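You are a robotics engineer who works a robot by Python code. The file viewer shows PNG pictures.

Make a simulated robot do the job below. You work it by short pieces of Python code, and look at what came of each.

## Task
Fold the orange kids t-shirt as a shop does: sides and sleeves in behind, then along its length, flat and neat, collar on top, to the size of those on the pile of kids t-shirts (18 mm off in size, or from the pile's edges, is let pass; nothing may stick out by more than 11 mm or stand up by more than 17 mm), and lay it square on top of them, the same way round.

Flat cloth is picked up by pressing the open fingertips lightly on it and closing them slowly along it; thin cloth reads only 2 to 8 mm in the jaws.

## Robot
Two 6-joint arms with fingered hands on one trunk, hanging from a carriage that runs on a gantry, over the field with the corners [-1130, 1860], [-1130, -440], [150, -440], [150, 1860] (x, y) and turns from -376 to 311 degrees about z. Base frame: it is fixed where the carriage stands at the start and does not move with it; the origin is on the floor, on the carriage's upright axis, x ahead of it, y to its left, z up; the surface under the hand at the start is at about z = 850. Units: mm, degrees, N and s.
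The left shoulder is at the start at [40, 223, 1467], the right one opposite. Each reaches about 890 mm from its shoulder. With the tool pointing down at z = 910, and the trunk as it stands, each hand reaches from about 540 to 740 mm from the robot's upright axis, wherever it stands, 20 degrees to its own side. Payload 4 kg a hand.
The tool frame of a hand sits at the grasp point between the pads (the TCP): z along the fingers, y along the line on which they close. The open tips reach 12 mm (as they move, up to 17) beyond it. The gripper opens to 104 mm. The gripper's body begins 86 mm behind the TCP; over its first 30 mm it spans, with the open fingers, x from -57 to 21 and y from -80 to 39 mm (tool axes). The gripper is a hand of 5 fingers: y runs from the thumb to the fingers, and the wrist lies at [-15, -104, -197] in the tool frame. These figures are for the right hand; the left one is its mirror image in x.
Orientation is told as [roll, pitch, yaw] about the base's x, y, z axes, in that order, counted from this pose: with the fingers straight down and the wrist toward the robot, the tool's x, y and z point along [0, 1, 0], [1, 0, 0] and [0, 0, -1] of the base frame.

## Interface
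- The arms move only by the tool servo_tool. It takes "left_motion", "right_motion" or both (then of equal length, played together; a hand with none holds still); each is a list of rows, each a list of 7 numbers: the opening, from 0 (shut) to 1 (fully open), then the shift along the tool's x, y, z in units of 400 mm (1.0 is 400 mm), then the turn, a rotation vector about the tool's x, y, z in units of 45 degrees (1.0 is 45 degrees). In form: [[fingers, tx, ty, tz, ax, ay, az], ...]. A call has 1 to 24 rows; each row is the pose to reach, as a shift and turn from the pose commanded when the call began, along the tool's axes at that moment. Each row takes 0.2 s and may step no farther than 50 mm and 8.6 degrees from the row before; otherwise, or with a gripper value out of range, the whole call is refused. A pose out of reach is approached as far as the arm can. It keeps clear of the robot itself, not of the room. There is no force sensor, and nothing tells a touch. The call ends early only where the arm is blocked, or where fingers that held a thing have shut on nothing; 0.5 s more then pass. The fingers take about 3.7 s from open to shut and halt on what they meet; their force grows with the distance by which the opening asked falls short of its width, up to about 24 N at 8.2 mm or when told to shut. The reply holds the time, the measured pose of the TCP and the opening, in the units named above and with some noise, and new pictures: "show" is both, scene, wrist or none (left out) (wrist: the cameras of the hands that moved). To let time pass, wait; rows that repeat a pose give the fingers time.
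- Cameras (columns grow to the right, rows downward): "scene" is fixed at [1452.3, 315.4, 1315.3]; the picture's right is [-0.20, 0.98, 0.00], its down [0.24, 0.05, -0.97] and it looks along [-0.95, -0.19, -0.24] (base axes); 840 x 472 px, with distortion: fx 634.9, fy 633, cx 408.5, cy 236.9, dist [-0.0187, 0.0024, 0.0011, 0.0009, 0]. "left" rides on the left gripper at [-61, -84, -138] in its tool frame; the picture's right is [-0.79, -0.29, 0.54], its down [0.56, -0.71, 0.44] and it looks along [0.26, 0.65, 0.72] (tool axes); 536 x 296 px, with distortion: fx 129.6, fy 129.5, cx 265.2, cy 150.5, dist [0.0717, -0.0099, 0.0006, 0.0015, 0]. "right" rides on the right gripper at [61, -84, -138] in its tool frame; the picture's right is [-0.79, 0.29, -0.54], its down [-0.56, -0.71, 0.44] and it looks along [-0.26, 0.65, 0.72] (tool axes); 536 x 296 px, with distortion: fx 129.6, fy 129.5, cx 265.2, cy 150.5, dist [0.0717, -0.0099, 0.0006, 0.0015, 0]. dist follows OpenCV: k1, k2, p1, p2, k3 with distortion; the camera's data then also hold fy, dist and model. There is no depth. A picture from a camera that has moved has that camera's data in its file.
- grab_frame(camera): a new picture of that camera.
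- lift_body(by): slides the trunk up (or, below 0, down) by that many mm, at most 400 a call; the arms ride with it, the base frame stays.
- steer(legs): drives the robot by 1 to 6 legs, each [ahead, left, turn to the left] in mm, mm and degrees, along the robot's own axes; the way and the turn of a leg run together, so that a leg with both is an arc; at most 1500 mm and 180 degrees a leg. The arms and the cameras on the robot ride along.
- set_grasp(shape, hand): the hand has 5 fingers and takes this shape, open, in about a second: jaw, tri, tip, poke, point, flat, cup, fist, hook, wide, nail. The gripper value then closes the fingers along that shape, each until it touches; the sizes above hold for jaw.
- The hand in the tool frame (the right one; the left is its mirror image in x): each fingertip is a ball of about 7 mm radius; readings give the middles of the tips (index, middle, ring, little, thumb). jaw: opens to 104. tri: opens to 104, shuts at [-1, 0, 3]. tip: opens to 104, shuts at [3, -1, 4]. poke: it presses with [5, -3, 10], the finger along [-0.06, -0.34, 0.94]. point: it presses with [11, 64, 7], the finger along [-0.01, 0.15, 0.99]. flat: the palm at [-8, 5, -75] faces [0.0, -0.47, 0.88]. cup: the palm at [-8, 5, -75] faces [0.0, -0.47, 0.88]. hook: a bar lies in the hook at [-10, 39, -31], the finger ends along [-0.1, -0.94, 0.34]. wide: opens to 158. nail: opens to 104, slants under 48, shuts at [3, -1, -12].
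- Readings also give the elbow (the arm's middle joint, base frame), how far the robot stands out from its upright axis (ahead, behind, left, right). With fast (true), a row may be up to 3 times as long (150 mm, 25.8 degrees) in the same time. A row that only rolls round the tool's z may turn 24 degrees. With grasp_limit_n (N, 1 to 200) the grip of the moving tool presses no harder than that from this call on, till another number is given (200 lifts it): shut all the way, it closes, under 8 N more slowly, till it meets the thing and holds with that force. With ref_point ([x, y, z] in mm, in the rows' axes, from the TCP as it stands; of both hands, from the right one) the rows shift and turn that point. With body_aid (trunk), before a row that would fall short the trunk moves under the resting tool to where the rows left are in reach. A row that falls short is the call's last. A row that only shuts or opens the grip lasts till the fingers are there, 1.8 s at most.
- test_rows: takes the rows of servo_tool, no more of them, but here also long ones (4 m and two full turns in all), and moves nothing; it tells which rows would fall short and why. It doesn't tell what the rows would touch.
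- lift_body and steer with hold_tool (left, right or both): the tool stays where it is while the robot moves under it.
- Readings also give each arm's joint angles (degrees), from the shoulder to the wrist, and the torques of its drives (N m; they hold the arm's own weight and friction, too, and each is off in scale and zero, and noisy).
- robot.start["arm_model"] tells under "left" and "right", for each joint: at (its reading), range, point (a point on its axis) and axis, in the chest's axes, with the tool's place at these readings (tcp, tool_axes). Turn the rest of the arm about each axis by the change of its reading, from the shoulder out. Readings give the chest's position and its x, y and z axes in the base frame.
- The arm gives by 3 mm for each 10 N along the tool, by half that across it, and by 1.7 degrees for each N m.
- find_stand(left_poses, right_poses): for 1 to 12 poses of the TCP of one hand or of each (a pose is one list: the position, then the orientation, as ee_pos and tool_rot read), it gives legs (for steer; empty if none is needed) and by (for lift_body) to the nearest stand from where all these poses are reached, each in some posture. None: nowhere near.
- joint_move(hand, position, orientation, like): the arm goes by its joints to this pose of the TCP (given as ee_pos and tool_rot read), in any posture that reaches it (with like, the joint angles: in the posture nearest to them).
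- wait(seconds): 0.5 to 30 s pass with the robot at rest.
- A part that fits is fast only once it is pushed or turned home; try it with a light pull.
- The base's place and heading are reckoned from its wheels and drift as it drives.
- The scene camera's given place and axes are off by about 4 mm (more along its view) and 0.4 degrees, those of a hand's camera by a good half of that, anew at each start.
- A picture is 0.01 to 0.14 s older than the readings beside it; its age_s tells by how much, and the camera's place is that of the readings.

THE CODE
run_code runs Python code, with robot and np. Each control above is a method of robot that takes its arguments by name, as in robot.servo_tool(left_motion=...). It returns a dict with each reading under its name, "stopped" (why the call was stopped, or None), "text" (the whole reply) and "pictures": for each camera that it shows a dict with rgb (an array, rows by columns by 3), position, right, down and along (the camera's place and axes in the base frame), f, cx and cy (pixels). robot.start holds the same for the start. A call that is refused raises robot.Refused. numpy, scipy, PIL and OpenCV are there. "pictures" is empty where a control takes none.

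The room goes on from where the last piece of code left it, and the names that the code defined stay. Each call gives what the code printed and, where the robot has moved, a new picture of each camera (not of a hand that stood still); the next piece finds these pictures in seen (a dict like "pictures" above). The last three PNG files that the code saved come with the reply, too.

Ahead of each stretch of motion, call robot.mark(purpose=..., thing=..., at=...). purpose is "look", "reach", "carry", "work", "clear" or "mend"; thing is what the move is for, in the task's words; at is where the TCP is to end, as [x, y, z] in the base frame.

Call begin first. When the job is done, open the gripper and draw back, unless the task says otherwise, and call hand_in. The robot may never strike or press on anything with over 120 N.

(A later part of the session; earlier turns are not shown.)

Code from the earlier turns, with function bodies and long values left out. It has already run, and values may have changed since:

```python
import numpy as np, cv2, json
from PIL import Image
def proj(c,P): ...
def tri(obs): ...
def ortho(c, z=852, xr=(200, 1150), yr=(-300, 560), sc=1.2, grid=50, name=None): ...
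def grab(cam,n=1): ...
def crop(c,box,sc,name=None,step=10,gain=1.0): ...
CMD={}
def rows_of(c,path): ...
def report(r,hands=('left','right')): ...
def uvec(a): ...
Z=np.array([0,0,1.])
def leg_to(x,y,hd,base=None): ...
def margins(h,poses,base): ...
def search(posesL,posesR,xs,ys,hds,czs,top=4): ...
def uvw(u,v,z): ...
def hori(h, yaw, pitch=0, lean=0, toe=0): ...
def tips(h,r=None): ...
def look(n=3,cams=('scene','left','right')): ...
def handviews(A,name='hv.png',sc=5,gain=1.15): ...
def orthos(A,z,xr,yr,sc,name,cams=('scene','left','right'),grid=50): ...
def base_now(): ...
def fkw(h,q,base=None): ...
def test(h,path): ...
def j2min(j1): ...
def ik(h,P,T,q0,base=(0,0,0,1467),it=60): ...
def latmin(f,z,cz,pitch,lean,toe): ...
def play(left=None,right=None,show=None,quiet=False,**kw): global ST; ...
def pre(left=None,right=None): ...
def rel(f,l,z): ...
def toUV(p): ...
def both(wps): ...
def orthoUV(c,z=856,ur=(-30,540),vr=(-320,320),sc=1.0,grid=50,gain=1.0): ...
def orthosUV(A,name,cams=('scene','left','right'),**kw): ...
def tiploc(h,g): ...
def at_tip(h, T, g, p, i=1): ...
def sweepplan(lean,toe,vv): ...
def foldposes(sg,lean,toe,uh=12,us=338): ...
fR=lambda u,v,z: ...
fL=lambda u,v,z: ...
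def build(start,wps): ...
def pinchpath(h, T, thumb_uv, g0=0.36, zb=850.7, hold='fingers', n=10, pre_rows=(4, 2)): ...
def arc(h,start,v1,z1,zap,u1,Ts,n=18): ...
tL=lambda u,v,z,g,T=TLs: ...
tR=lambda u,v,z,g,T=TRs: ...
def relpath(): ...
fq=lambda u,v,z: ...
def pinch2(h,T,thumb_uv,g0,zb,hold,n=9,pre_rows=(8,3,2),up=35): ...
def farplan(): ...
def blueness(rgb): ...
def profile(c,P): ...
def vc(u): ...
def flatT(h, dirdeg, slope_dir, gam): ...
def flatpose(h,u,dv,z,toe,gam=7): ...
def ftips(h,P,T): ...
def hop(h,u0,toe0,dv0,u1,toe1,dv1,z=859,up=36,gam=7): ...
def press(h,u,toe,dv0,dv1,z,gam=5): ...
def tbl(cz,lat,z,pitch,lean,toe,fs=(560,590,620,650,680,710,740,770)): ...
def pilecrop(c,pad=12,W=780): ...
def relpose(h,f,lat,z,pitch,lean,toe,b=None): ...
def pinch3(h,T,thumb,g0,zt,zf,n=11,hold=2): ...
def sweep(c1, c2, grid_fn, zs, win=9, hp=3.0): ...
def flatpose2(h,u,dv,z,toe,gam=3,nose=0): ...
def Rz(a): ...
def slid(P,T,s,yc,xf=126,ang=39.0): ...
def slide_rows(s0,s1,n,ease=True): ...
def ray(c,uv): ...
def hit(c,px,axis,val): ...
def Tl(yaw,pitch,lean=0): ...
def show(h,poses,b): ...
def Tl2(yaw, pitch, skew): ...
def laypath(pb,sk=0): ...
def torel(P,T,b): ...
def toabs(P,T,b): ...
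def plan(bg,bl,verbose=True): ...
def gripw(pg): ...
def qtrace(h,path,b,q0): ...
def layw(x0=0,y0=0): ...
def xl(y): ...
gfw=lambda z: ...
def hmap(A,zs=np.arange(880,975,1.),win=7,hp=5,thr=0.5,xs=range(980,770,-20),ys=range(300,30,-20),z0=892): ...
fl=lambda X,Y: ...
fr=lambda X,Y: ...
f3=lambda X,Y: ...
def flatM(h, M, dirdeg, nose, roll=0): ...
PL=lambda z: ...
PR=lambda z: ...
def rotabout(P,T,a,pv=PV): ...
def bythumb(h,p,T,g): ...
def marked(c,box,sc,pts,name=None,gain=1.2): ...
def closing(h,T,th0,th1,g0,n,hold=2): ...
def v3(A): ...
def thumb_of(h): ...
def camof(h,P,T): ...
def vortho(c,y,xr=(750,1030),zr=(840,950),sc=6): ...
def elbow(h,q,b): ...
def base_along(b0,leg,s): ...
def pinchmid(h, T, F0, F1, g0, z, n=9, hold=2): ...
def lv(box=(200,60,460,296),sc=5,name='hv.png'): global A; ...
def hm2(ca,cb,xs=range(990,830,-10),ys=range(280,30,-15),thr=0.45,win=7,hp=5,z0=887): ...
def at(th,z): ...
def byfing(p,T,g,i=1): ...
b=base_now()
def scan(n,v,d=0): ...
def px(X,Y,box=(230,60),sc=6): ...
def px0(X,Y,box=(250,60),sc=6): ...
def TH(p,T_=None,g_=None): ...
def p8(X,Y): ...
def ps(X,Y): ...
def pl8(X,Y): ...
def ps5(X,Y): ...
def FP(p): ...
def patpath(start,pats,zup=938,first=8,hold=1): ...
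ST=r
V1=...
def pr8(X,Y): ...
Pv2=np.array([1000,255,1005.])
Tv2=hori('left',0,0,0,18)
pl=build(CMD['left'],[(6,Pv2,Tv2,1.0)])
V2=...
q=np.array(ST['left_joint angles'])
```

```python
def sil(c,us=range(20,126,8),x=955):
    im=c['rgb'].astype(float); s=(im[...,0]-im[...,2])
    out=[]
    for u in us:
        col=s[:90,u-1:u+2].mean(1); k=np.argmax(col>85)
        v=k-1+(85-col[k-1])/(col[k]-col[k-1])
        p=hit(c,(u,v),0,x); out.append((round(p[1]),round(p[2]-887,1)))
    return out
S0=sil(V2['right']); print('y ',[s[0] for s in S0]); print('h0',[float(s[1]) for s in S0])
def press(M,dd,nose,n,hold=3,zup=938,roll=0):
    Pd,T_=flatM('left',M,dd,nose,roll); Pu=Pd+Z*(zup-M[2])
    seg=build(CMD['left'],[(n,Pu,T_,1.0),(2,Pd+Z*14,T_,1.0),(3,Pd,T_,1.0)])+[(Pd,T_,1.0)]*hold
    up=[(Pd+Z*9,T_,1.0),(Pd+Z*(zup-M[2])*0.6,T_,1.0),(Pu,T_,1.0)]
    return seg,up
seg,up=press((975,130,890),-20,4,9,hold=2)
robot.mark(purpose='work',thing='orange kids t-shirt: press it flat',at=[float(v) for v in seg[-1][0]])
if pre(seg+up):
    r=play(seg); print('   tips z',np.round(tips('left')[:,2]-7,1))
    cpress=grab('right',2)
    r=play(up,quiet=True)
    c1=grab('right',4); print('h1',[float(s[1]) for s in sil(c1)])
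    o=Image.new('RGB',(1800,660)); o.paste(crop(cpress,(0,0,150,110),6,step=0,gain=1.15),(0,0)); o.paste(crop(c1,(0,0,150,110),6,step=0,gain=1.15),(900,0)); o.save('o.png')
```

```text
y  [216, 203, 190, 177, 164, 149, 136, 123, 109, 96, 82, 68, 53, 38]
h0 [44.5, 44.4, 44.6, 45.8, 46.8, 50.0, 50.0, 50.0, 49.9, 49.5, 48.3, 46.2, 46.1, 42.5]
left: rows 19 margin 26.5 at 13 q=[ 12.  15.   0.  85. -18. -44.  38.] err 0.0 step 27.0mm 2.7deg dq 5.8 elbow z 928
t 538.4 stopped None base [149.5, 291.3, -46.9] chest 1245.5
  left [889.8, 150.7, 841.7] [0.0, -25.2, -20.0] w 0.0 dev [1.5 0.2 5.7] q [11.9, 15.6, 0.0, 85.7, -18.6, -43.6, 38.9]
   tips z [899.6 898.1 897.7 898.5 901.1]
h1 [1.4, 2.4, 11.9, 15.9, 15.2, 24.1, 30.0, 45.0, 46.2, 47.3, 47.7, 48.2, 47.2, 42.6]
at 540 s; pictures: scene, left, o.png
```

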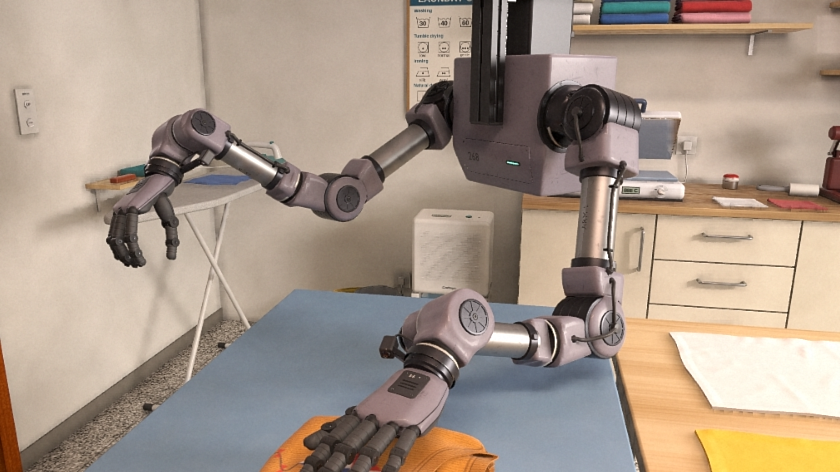

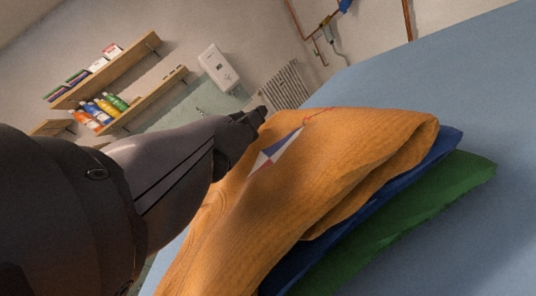

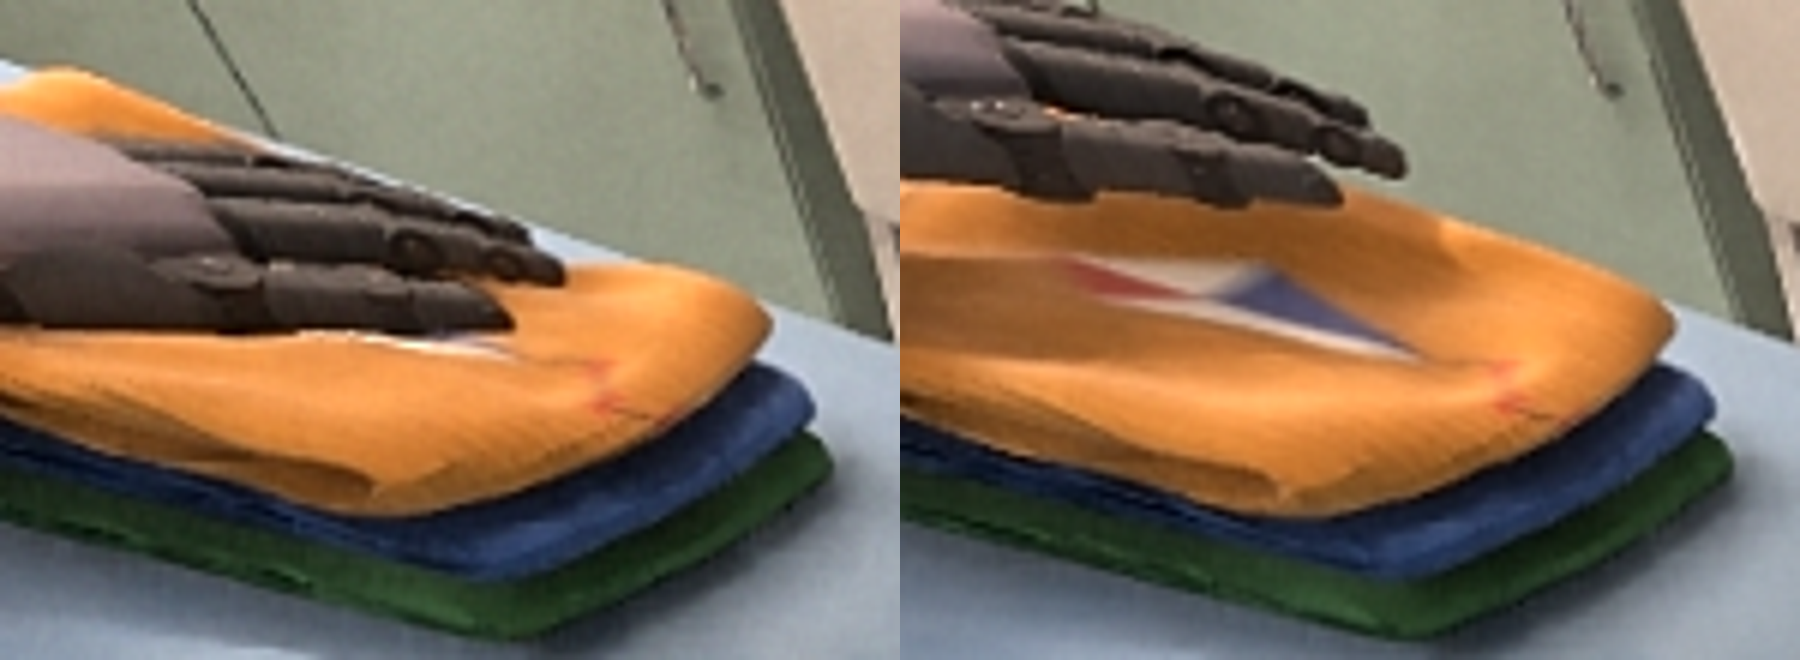

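```python
todo=[((953,153,891),-20,4,3,8),((976,185,891),-20,5,3,3),((976,98,891),-22,5,5,3),((972,58,891),-35,8,4,3)]
ims=[]
for M,dd,nose,n,hold in todo:
    seg,up=press(M,dd,nose,n,hold=hold)
    if not pre(seg+up): break
    r=play(seg); print('   tips z',np.round(tips('left')[:,2]-7,1))
    if r['stopped']: break
    r=play(up,quiet=True)
    c1=grab('right',3); print('h',[float(s[1]) for s in sil(c1)]); ims.append(crop(c1,(0,0,150,110),5,step=0,gain=1.15))
o=Image.new('RGB',(1500,1100))
for i,m in enumerate(ims): o.paste(m,(750*(i%2),550*(i//2)))
o.save('o.png')
```

```text
left: rows 19 margin 28.2 at 7 q=[  6.  17.   0.  92. -17. -46.  40.] err 0.0 step 19.2mm 0.0deg dq 3.3 elbow z 922
t 543.7 stopped None base [149.5, 291.3, -46.9] chest 1245.5
  left [868.2, 173.2, 843.3] [0.0, -25.5, -20.1] w 95.8 dev [ 1.9 -0.3  6.3] q [6.1, 17.3, 0.0, 92.6, -18.3, -45.1, 40.6]
   tips z [900.1 899.2 900.1 902.2 902.8]
h [6.0, 7.8, 16.1, 44.8, 45.1, 45.8, 48.3, 48.0, 49.1, 48.6, 48.2, 47.4, 46.9, 42.4]
left: rows 14 margin 32.6 at 0 q=[  7.  22.   0.  99. -11. -54.  37.] err 0.0 step 19.2mm 0.3deg dq 3.2 elbow z 932
t 547.7 stopped None base [149.5, 291.3, -46.9] chest 1245.5
  left [889.3, 206.3, 842.8] [0.1, -24.0, -20.2] w 0.0 dev [1.  0.4 4.2] q [4.9, 23.9, 0.0, 92.2, -11.5, -44.8, 41.1]
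   tips z [898.6 897.8 897.9 899.5 901.6]
h [31.9, 35.6, 41.3, 42.1, 41.9, 46.4, 48.9, 49.6, 50.4, 49.5, 48.9, 48.2, 47.1, 42.8]
left: rows 16 margin 24.1 at 9 q=[ 16.  13.   0.  82. -17. -45.  34.] err 0.0 step 22.4mm 0.4deg dq 3.5 elbow z 932
t 552.1 stopped None base [149.5, 291.3, -46.9] chest 1245.5
  left [890.5, 121.9, 842.6] [0.0, -24.1, -21.9] w 95.8 dev [ 1.4 -0.   4. ] q [15.9, 12.9, 0.0, 82.6, -17.7, -43.9, 34.7]
   tips z [897.7 900.5 896.7 899.9 902. ]
h [0.3, 3.8, 6.7, 6.2, 13.1, 20.0, 21.7, 26.7, 32.3, 41.3, 42.4, 44.1, 45.8, 41.5]
left: rows 15 margin 26.5 at 0 q=[ 18.  15.   0.  90.  -9. -53.  26.] err 0.0 step 19.2mm 3.3deg dq 4.9 elbow z 939
t 556.2 stopped None base [149.5, 291.3, -46.9] chest 1245.5
  left [891.3, 102.8, 847.0] [0.3, -21.1, -35.2] w 0.0 dev [1.1 0.2 3.6] q [18.5, 16.1, 0.0, 83.7, 3.2, -45.5, 14.0]
   tips z [897.2 897.5 898.  901.1 903.1]
h [13.8, 15.3, 17.1, 18.8, 16.4, 20.4, 25.1, 25.6, 25.5, 30.5, 32.7, 42.6, 41.6, 37.1]
at 557 s; pictures: scene, left, o.png
```

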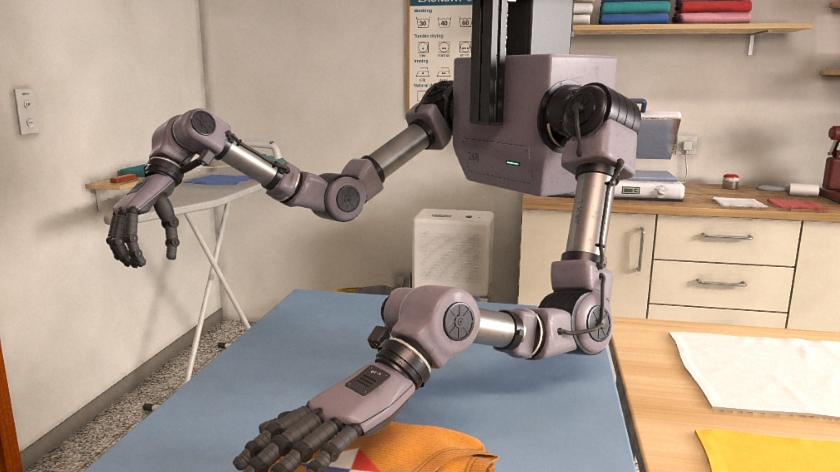

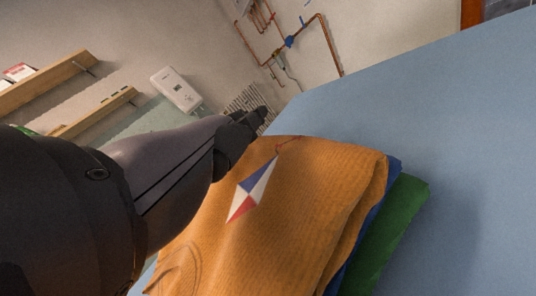

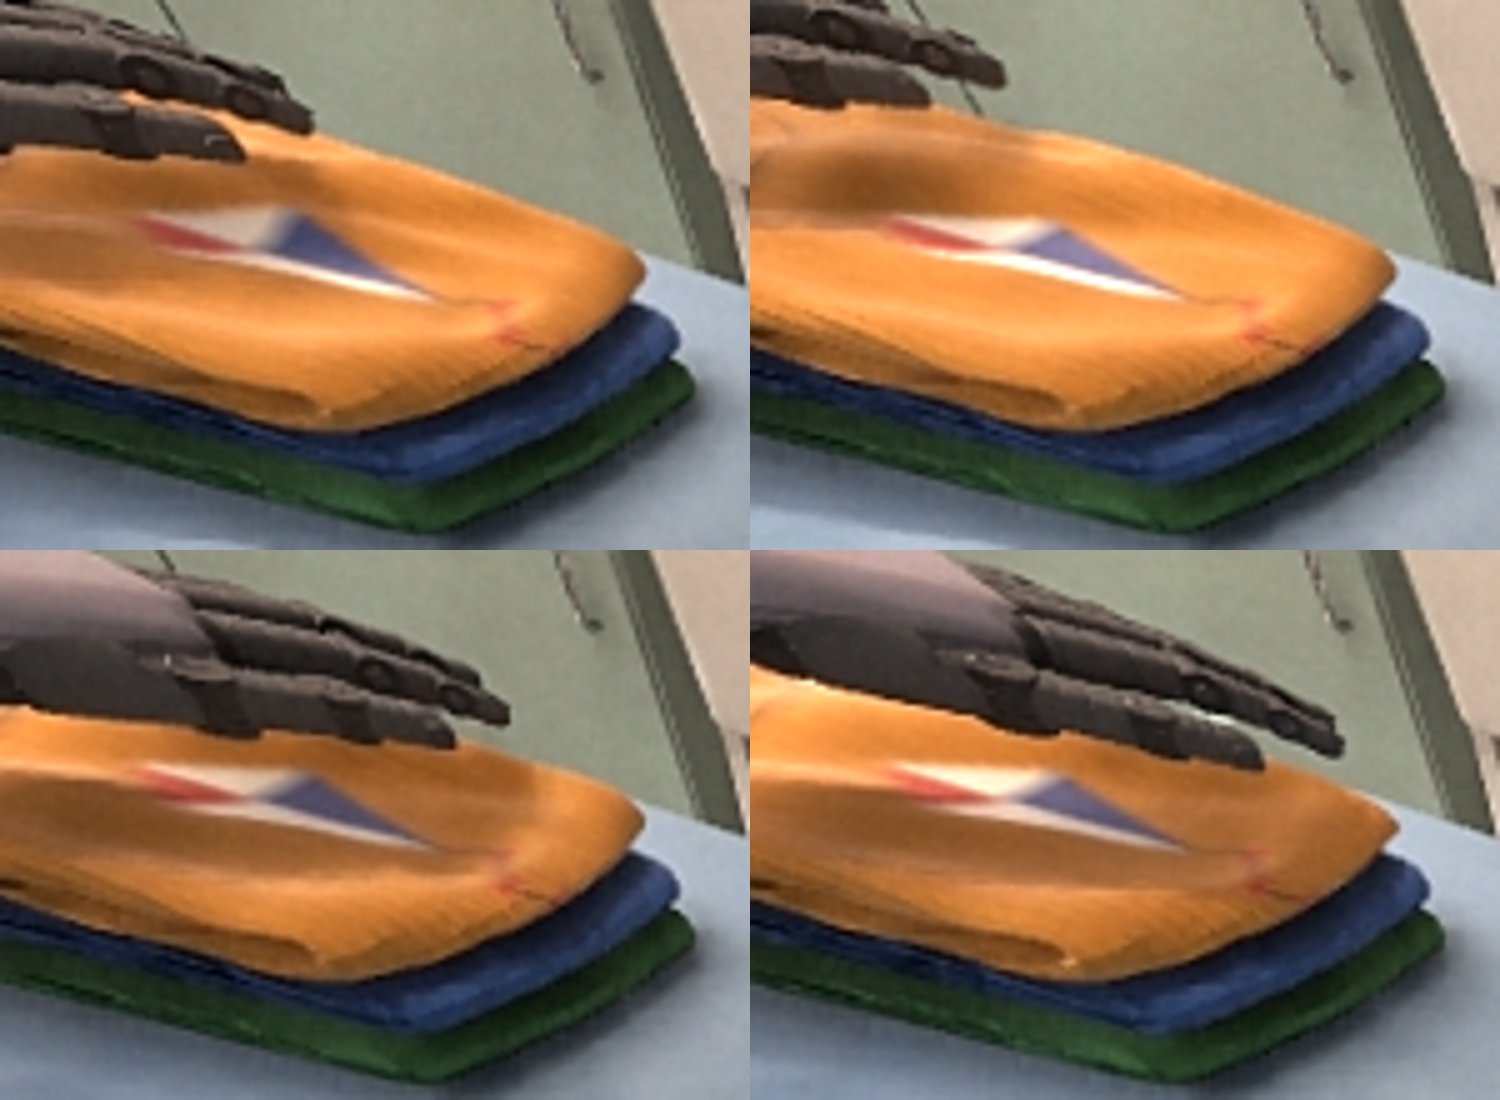

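```python
M0=np.array([963,226,893.]); dd,nose=-20,13
Pd,T_=flatM('left',M0,dd,nose); Pu=Pd+Z*48
pl=build(CMD['left'],[(7,Pu,T_,1.0)])
robot.mark(purpose='work',thing='orange kids t-shirt: smooth the far shoulder outward',at=[float(v) for v in Pd+[4,6,0]])
if pre(pl):
    r=play(pl,quiet=True)
    c1=grab('right',4); print('y ',[s[0] for s in sil(c1)]); print('h before',[float(s[1]) for s in sil(c1)])
    pl=build(CMD['left'],[(2,Pd+Z*14,T_,1.0),(3,Pd,T_,1.0)])
    pl+=build(list(pl[-1]),[(5,Pd+[4,6.5,0],T_,1.0)])
    r=play(pl); print('   tips z',np.round(tips('left')[:,2]-7,1))
    c2=grab('right',4); print('h stroke',[float(s[1]) for s in sil(c2)])
    Pe=CMD['left'][0].copy()
    r=play([(Pe+Z*9,T_,1.0),(Pe+Z*30,T_,1.0),(Pe+Z*52,T_,1.0)],quiet=True)
    c3=grab('right',4); print('h after ',[float(s[1]) for s in sil(c3)])
    o=Image.new('RGB',(1500,1100))
    for i,m in enumerate((c1,c2,c3)): o.paste(crop(m,(0,0,150,110),5,step=0,gain=1.15),(750*(i%2),550*(i//2)))
    o.save('o.png')
```

```text
left: rows 7 margin 30.6 at 0 q=[ 19.  19.   0.  92.   4. -56.  17.] err 0.0 step 26.5mm 2.3deg dq 4.8 elbow z 946
y  [215, 203, 190, 177, 164, 150, 136, 124, 111, 97, 83, 68, 53, 39]
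h before [46.1, 44.8, 44.6, 45.3, 45.8, 47.9, 49.2, 47.9, 46.2, 45.5, 45.1, 45.0, 43.7, 39.2]
t 561.6 stopped None base [149.5, 291.3, -46.9] chest 1245.5
  left [873.1, 254.6, 857.1] [0.2, -16.2, -20.5] w 95.8 dev [ 0.8 -1.3  3.5] q [-1.0, 34.6, 0.0, 101.9, 2.5, -55.4, 41.4]
   tips z [899.5 896.7 900.7 905.6 910. ]
h stroke [12.3, 15.1, 37.0, 40.8, 44.5, 47.8, 49.5, 49.4, 49.0, 48.5, 47.6, 47.2, 44.9, 39.4]
h after  [43.6, 44.2, 44.5, 45.2, 46.6, 48.9, 49.8, 49.2, 48.4, 47.4, 46.4, 46.0, 44.1, 38.8]
at 563 s; pictures: scene, left, o.png
```

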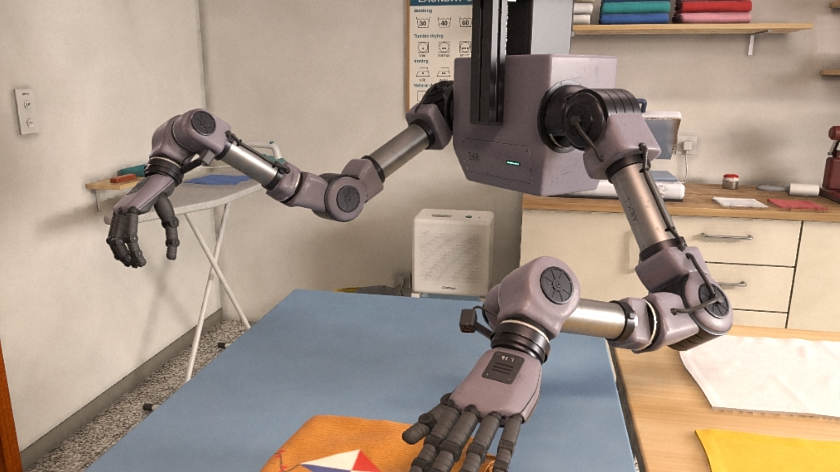

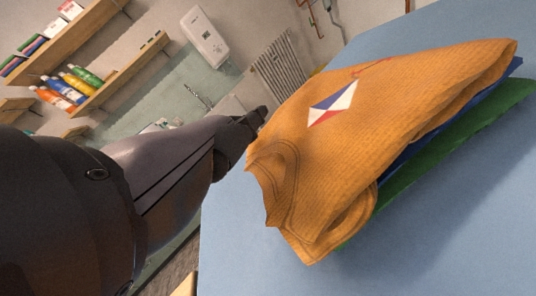

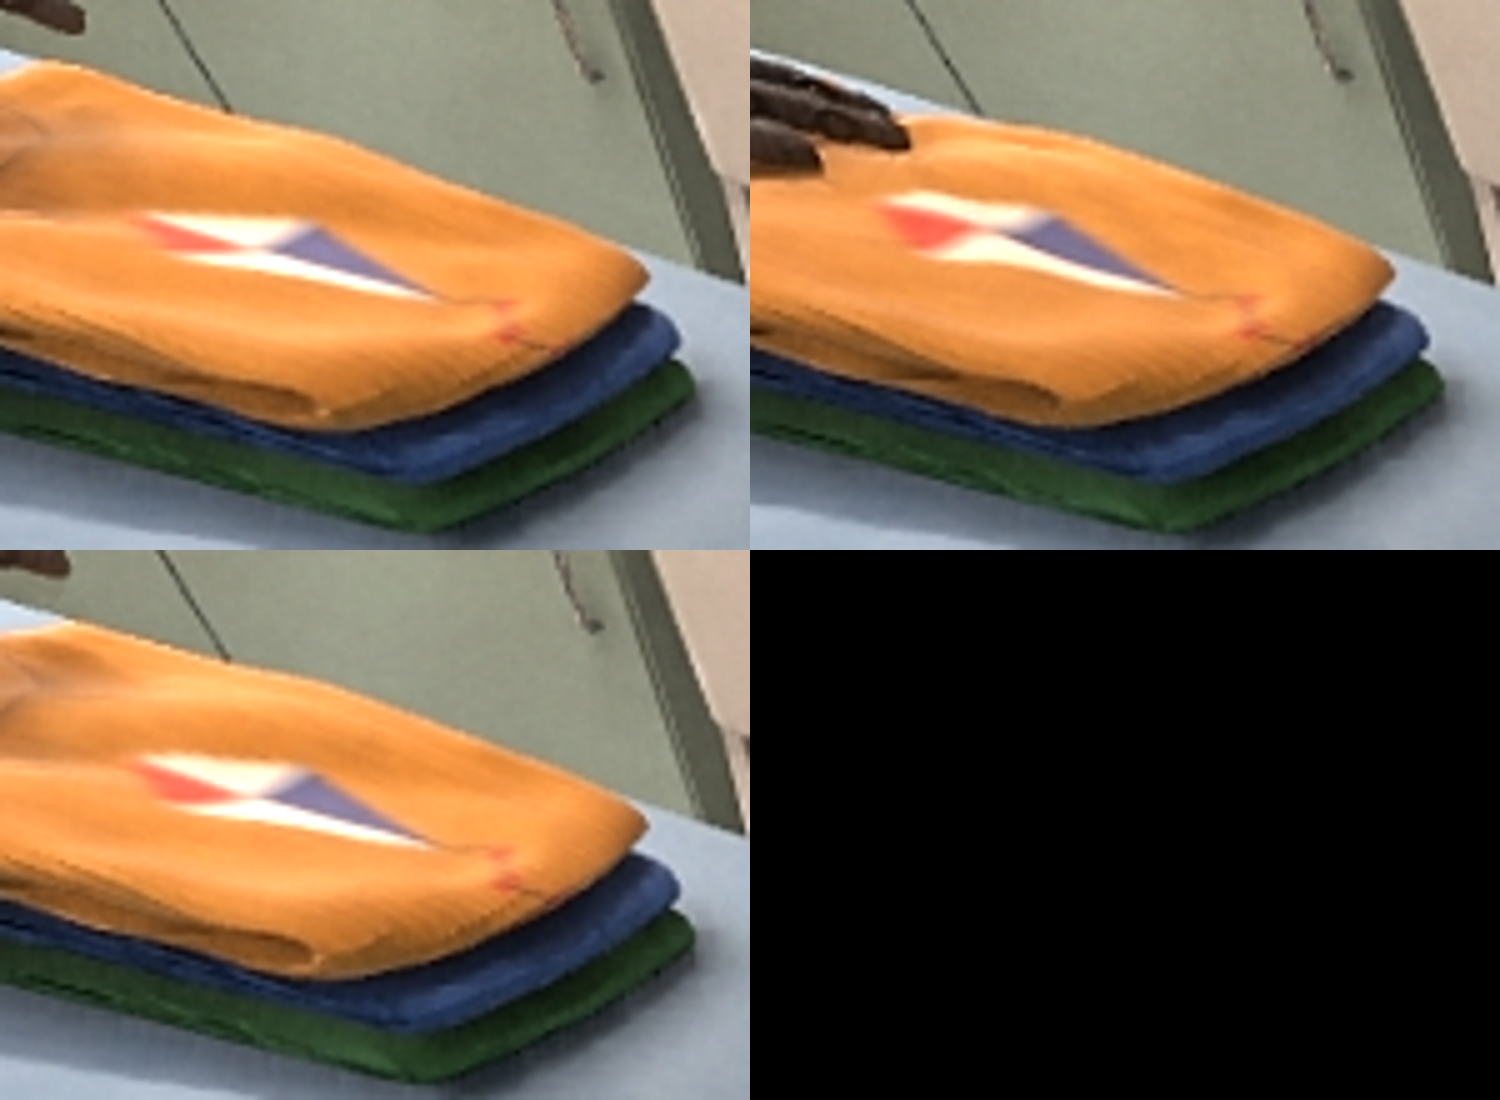

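```python
Pv3=np.array([905,105,1020.]); Tv3=hori('left',0,5,0,25)
robot.mark(purpose='reach',thing='orange kids t-shirt: its fold end',at=[float(v) for v in Pv3])
pl=build(CMD['left'],[(9,Pv3,Tv3,1.0)])
if pre(pl):
    r=play(pl)
    A=look(5); V3=A; print(A['left']['position'])
    print('h',[float(s[1]) for s in sil(A['right'])])
    ortho(A['left'],z=900,xr=(750,1020),yr=(0,200),sc=5,grid=25,name='o.png')
    crop(A['left'],(200,100,460,296),6,'hv.png',step=0,gain=1.15)
```

```text
left: rows 9 margin 26.3 at 8 q=[ 43.  17.   0.  86.   2. -89.  16.] err 0.0 step 26.6mm 1.3deg dq 5.8 elbow z 971
t 565.2 stopped None base [149.5, 291.3, -46.9] chest 1245.5
  left [904.8, 105.7, 1020.4] [-0.1, -4.9, -24.9] w 0.0 dev [-0.2  0.7  0.4] q [43.0, 16.9, 0.0, 85.8, 2.4, -88.9, 16.0]
[ 793.7   90.4 1150. ]
h [44.1, 44.6, 44.9, 45.5, 47.1, 49.3, 50.2, 49.6, 48.3, 47.7, 46.4, 46.2, 44.2, 38.4]
at 565 s; pictures: scene, left, o.png, hv.png
```

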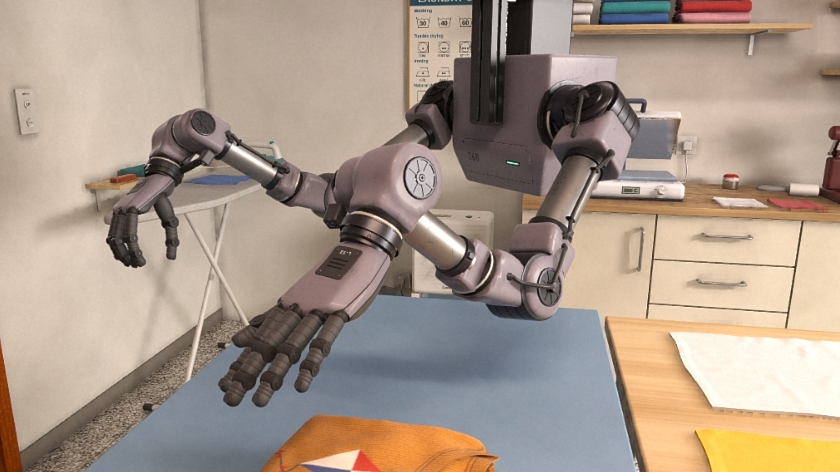

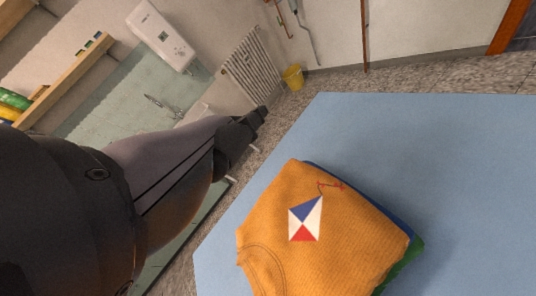

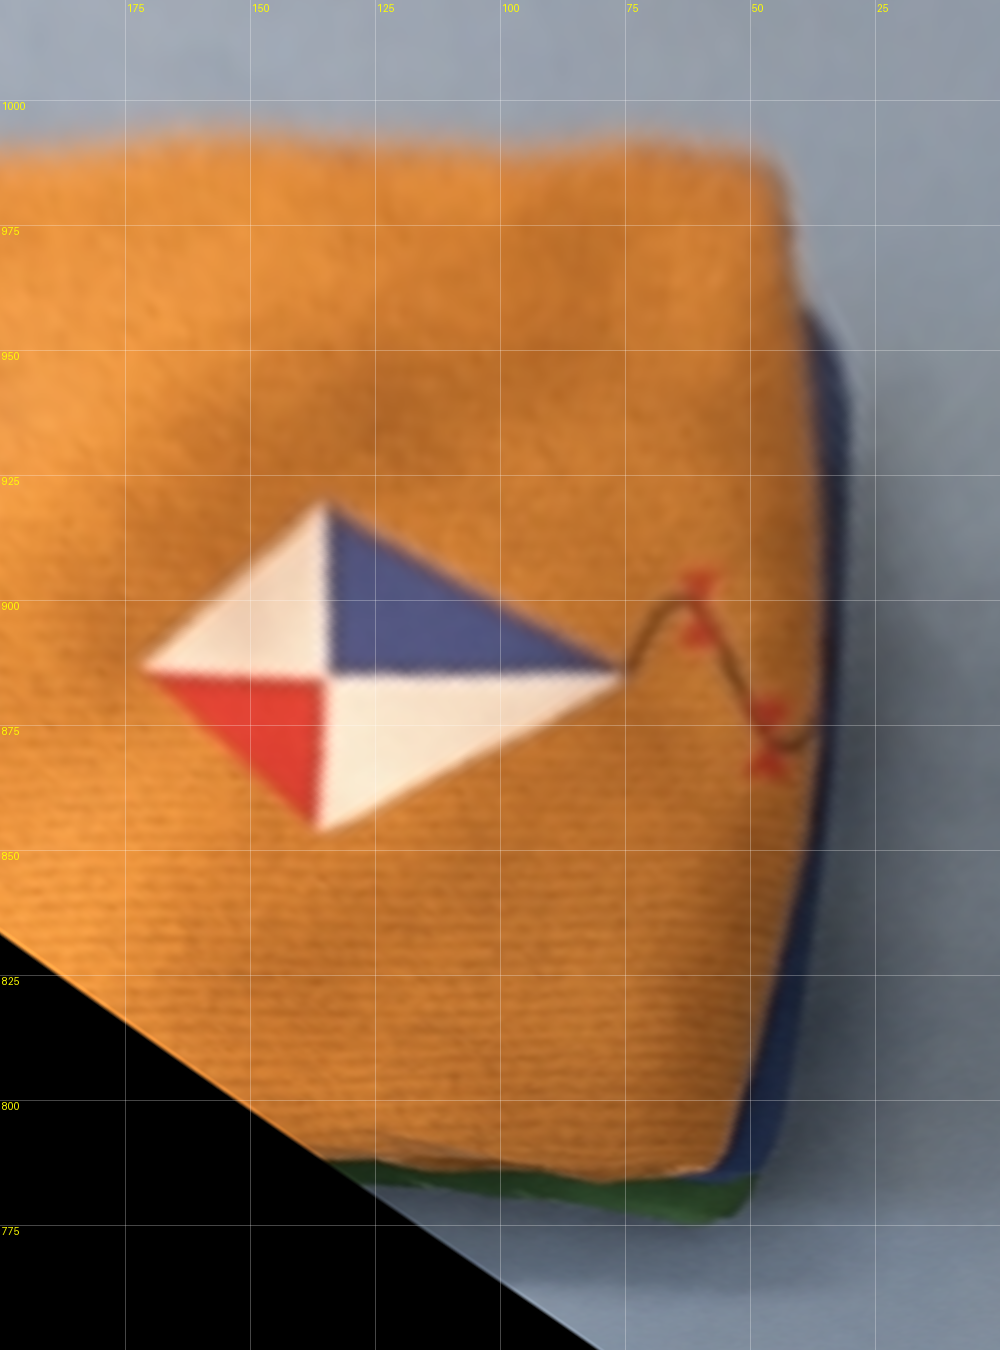

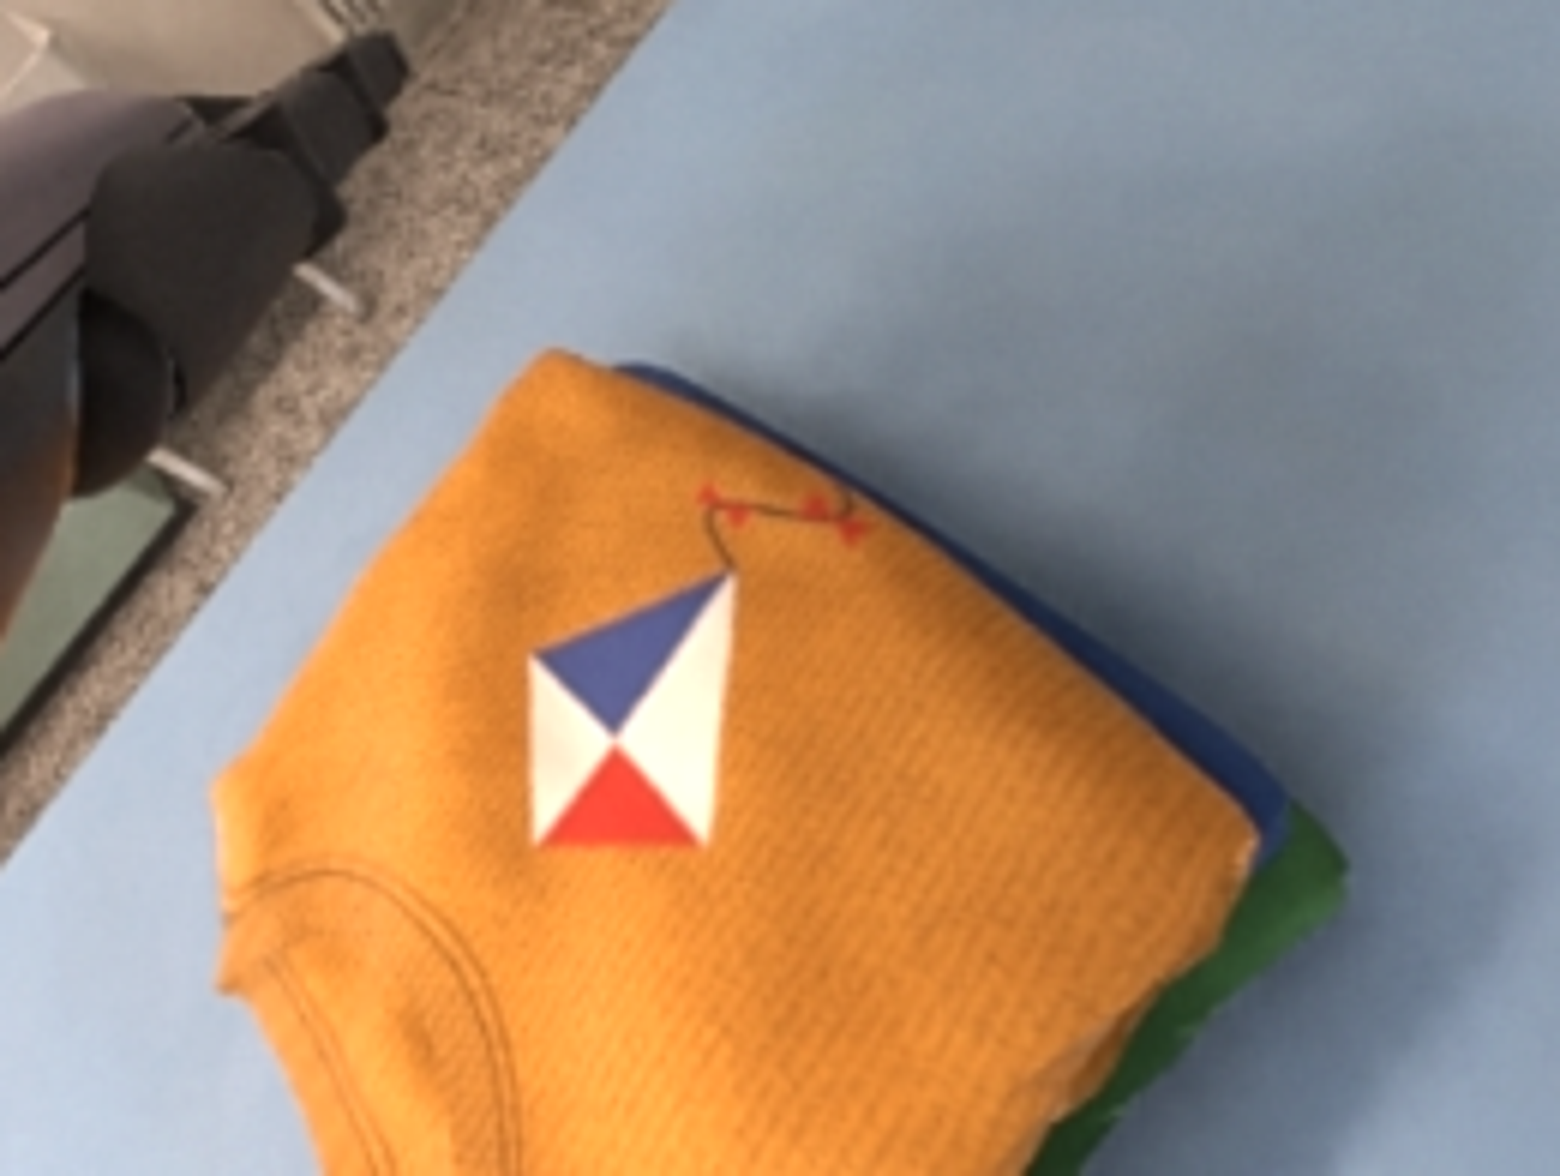

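```python
Hm,Sc=hm2(V1['left'],V3['left'],xs=range(980,780,-10),ys=range(265,30,-15),thr=0.4)
def corner(c,p,r=4):
    uv=proj(c,np.array(p,float)); return uv
# kite's near vertex and crossing in each view, for the scene camera's bias
ims=[]
for c in (V1['left'],V2['left'],V3['left'],V1['scene']):
    u,v=proj(c,np.array([852,134,912.])); u=int(u);v=int(v)
    ims.append(crop(c,(u-15,v-15,u+15,min(v+15,c['rgb'].shape[0])),15,step=5,gain=1.1)); print(u-15,v-15)
o=Image.new('RGB',(450*4,450))
for i,m in enumerate(ims): o.paste(m,(450*i,0))
o.save('o.png')
```

```text
y     265  250  235  220  205  190  175  160  145  130  115  100   85   70   55   40
980     66   65   66   28   29   31   37   37   35   32   33   36   35   30   23   22
970     70    .    .   28   45   47   46   48   36    .   34   53   45   31   21   21
960     16   16    .    .   46   47   53   57   40    .   68   59   56    .   20   20
950     14   15   14    .   52   71   53   58   45    .    .   64   61    .    .    6
940     12   15   15   15    .   81   86   59   48    .    .    .   63    .    .    4
930     13    .   15   16    .   82   87   85    .   32   33    .   64    .    .    3
920     13   14   14   18   21    .   85    .   21   19   16   18   18    .    .    4
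910      .   14   15   20   23    .    .   25   21   19   15   13   11    .    .    5
900      .    .   15    .   24   24   26   26   20   18   15   13   13   17   15    .
890     85    .    .   23   24   24   26   26   18   18    3   -7   13   17   15    .
880     87    .    .   22   23   23   25   24   18   19   12   15   17   17   15    .
870      .    .    .    .   23   22    .   21   21   21   21   22   21   17   16    .
860      .    .    .    .    .    .    .   24   24   24   23   24   23   19    .    3
850      .    .    .    .    .    .    .   26   25   25   23   23   22   21    .    4
840      .    .    .    .    .    .    .    .   26   25   24   22   22   22    .    4
830      .    .    .    .    .    .    .    .    .   23   22   21   22   22    .    .
820      .    .    .    .    .    .    .    .    .   23   22   22   22    .    .    .
810      .    .    .    .    .    .    .    .    .    7   23   25    .    .    .    .
800      .    .    .    .    .    .    .    .    .   14   10   25    .    .    .    .
790      .    .    .    .    .    .    .    .    .    .    .    .    .    .    .    .
391 144
492 204
301 224
339 436
at 565 s; pictures: o.png
```

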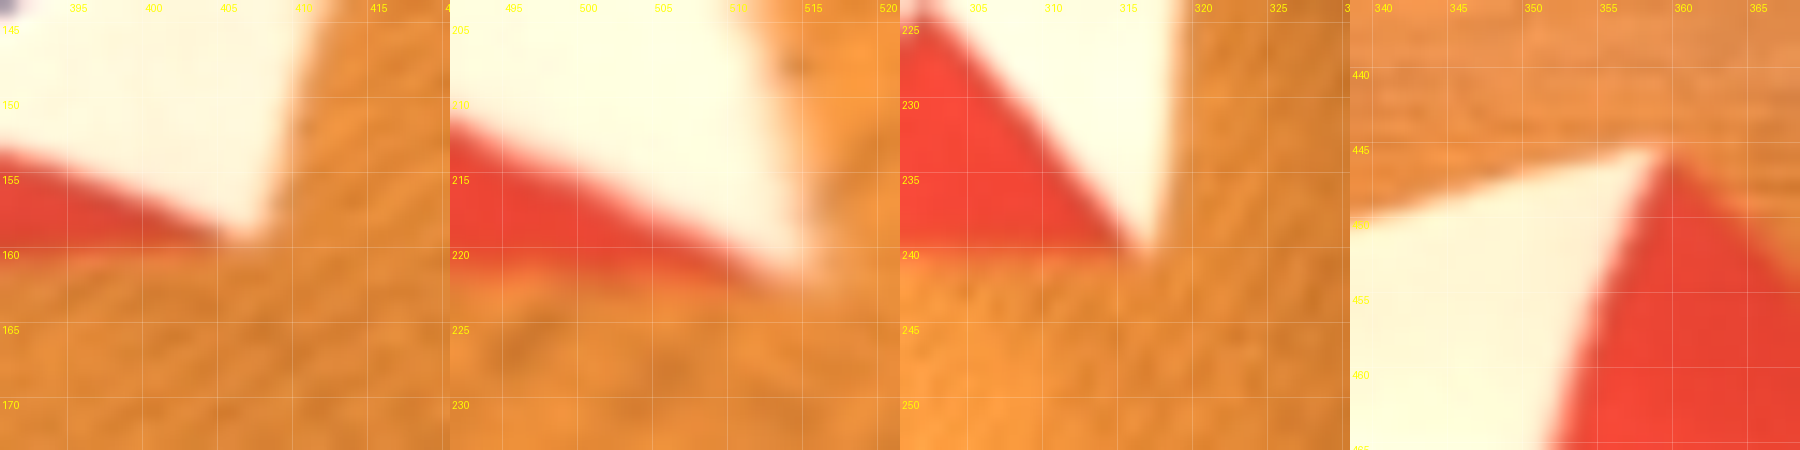

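```python
pk,res=tri([(V1['left'],(407.2,159.7)),(V2['left'],(515.6,222.8))]); print('V1+V2',pk,res)
pk3,res=tri([(V1['left'],(407.2,159.7)),(V3['left'],(317.2,241.0))]); print('V1+V3',pk3,res)
print('scene sees',(359.6,445.0),'predicted',proj(V1['scene'],pk))
du=np.array([359.6,445.0])-proj(V1['scene'],pk)
def nearsil(c,us=range(316,484,10),x=796):
    im=c['rgb'].astype(float); s=(im[...,0]-im[...,2]); out=[]
    for u in us:
        col=s[400:470,u-1:u+2].mean(1); k=np.argmax(col>45)
        v=400+k-1+(45-col[k-1])/(col[k]-col[k-1])
        p=hit(c,np.array([u,v])-du,0,x); out.append((round(p[1]),round(float(p[2])-887,1)))
    return out
print(nearsil(V3['scene']))
# the bare pile's near edge in the same way
c0=robot.start['pictures']['scene']; im=c0['rgb'].astype(float); s=(im[...,2]-im[...,0])
print([(round(p[1]),round(float(p[2]),1)) for p in [hit(c0,np.array([u,415+np.argmax(s[415:470,u]>-20)-0.5])-du,0,792) for u in range(316,474,15)]])
```

```text
V1+V2 [849.59619798 136.11570749 916.99319844] [0.3544754241770894, 0.3544754241770864]
V1+V3 [850.53919531 134.44460416 912.74827737] [0.3065653225889919, 0.30656532258910896]
scene sees (359.6, 445.0) predicted [357.26166544 446.90639136]
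[(66, 29.0), (79, 31.0), (92, 31.3), (104, 32.0), (117, 32.3), (129, 31.5), (141, 32.0), (153, 33.0), (166, 32.0), (178, 31.4), (190, 31.7), (202, 31.8), (213, 31.8), (225, 30.5), (237, 28.3), (249, 25.8), (260, 21.5)]
[(64, 893.4), (83, 891.6), (102, 891.2), (121, 892.2), (140, 893.2), (158, 894.1), (177, 893.7), (195, 894.6), (213, 894.1), (231, 892.4), (249, 890.6)]
at 565 s; pictures: none, as the robot has not moved
```

```python
seg,up=press((974,127,889.5),-22,4,7,hold=10)
robot.mark(purpose='work',thing='orange kids t-shirt: press it flat',at=[float(v) for v in seg[-1][0]])
Pe=up[-1][0]; T_=up[-1][1]
up2=up+build(up[-1],[(7,[950,215,990],hori('left',0,8,0,18),1.0)])
if pre(seg+up2):
    r=play(seg); print('   tips z',np.round(tips('left')[:,2]-7,1))
    r=play(up2)
    A=look(5); V4=A
    print('y',[s[0] for s in sil(A['right'])]); print('h',[float(s[1]) for s in sil(A['right'])]); print(nearsil(A['scene']))
    crop(A['right'],(0,0,150,110),8,'hv.png',step=0,gain=1.15)
    ortho(A['left'],z=915,xr=(750,1020),yr=(0,320),sc=4,grid=25,name='o.png')
```

```text
left: rows 32 margin 27.2 at 11 q=[ 12.  16.   0.  86. -15. -43.  36.] err 0.0 step 24.7mm 2.8deg dq 6.5 elbow z 928
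t 570.1 stopped None base [149.5, 291.3, -46.9] chest 1245.5
  left [889.9, 150.7, 841.8] [-0.1, -25.6, -22.2] w 0.0 dev [1.9 0.2 6.3] q [11.4, 16.6, 0.0, 86.3, -15.8, -42.1, 36.6]
   tips z [899.2 897.5 898.8 899.4 901.9]
t 572.7 stopped None base [149.5, 291.3, -46.9] chest 1245.5
  left [950.3, 215.4, 990.5] [0.1, -8.1, -18.0] w 95.8 dev [0.3 0.4 0.5] q [31.0, 33.4, 0.0, 90.0, 12.9, -80.5, 24.9]
y [215, 202, 190, 178, 165, 151, 138, 124, 111, 97, 82, 67, 52, 39]
h [44.2, 44.8, 44.0, 43.4, 43.4, 45.1, 46.1, 45.6, 45.8, 45.5, 46.0, 46.3, 45.1, 39.6]
[(66, 29.4), (79, 31.3), (92, 31.6), (104, 32.0), (116, -4.1), (129, 26.9), (140, -26.8), (153, 8.1), (166, 28.2), (177, -25.8), (190, 7.2), (202, 29.6), (213, 27.2), (226, -6.9), (237, 26.5), (249, 24.6), (260, 20.7)]
at 573 s; pictures: scene, left, hv.png, o.png
```

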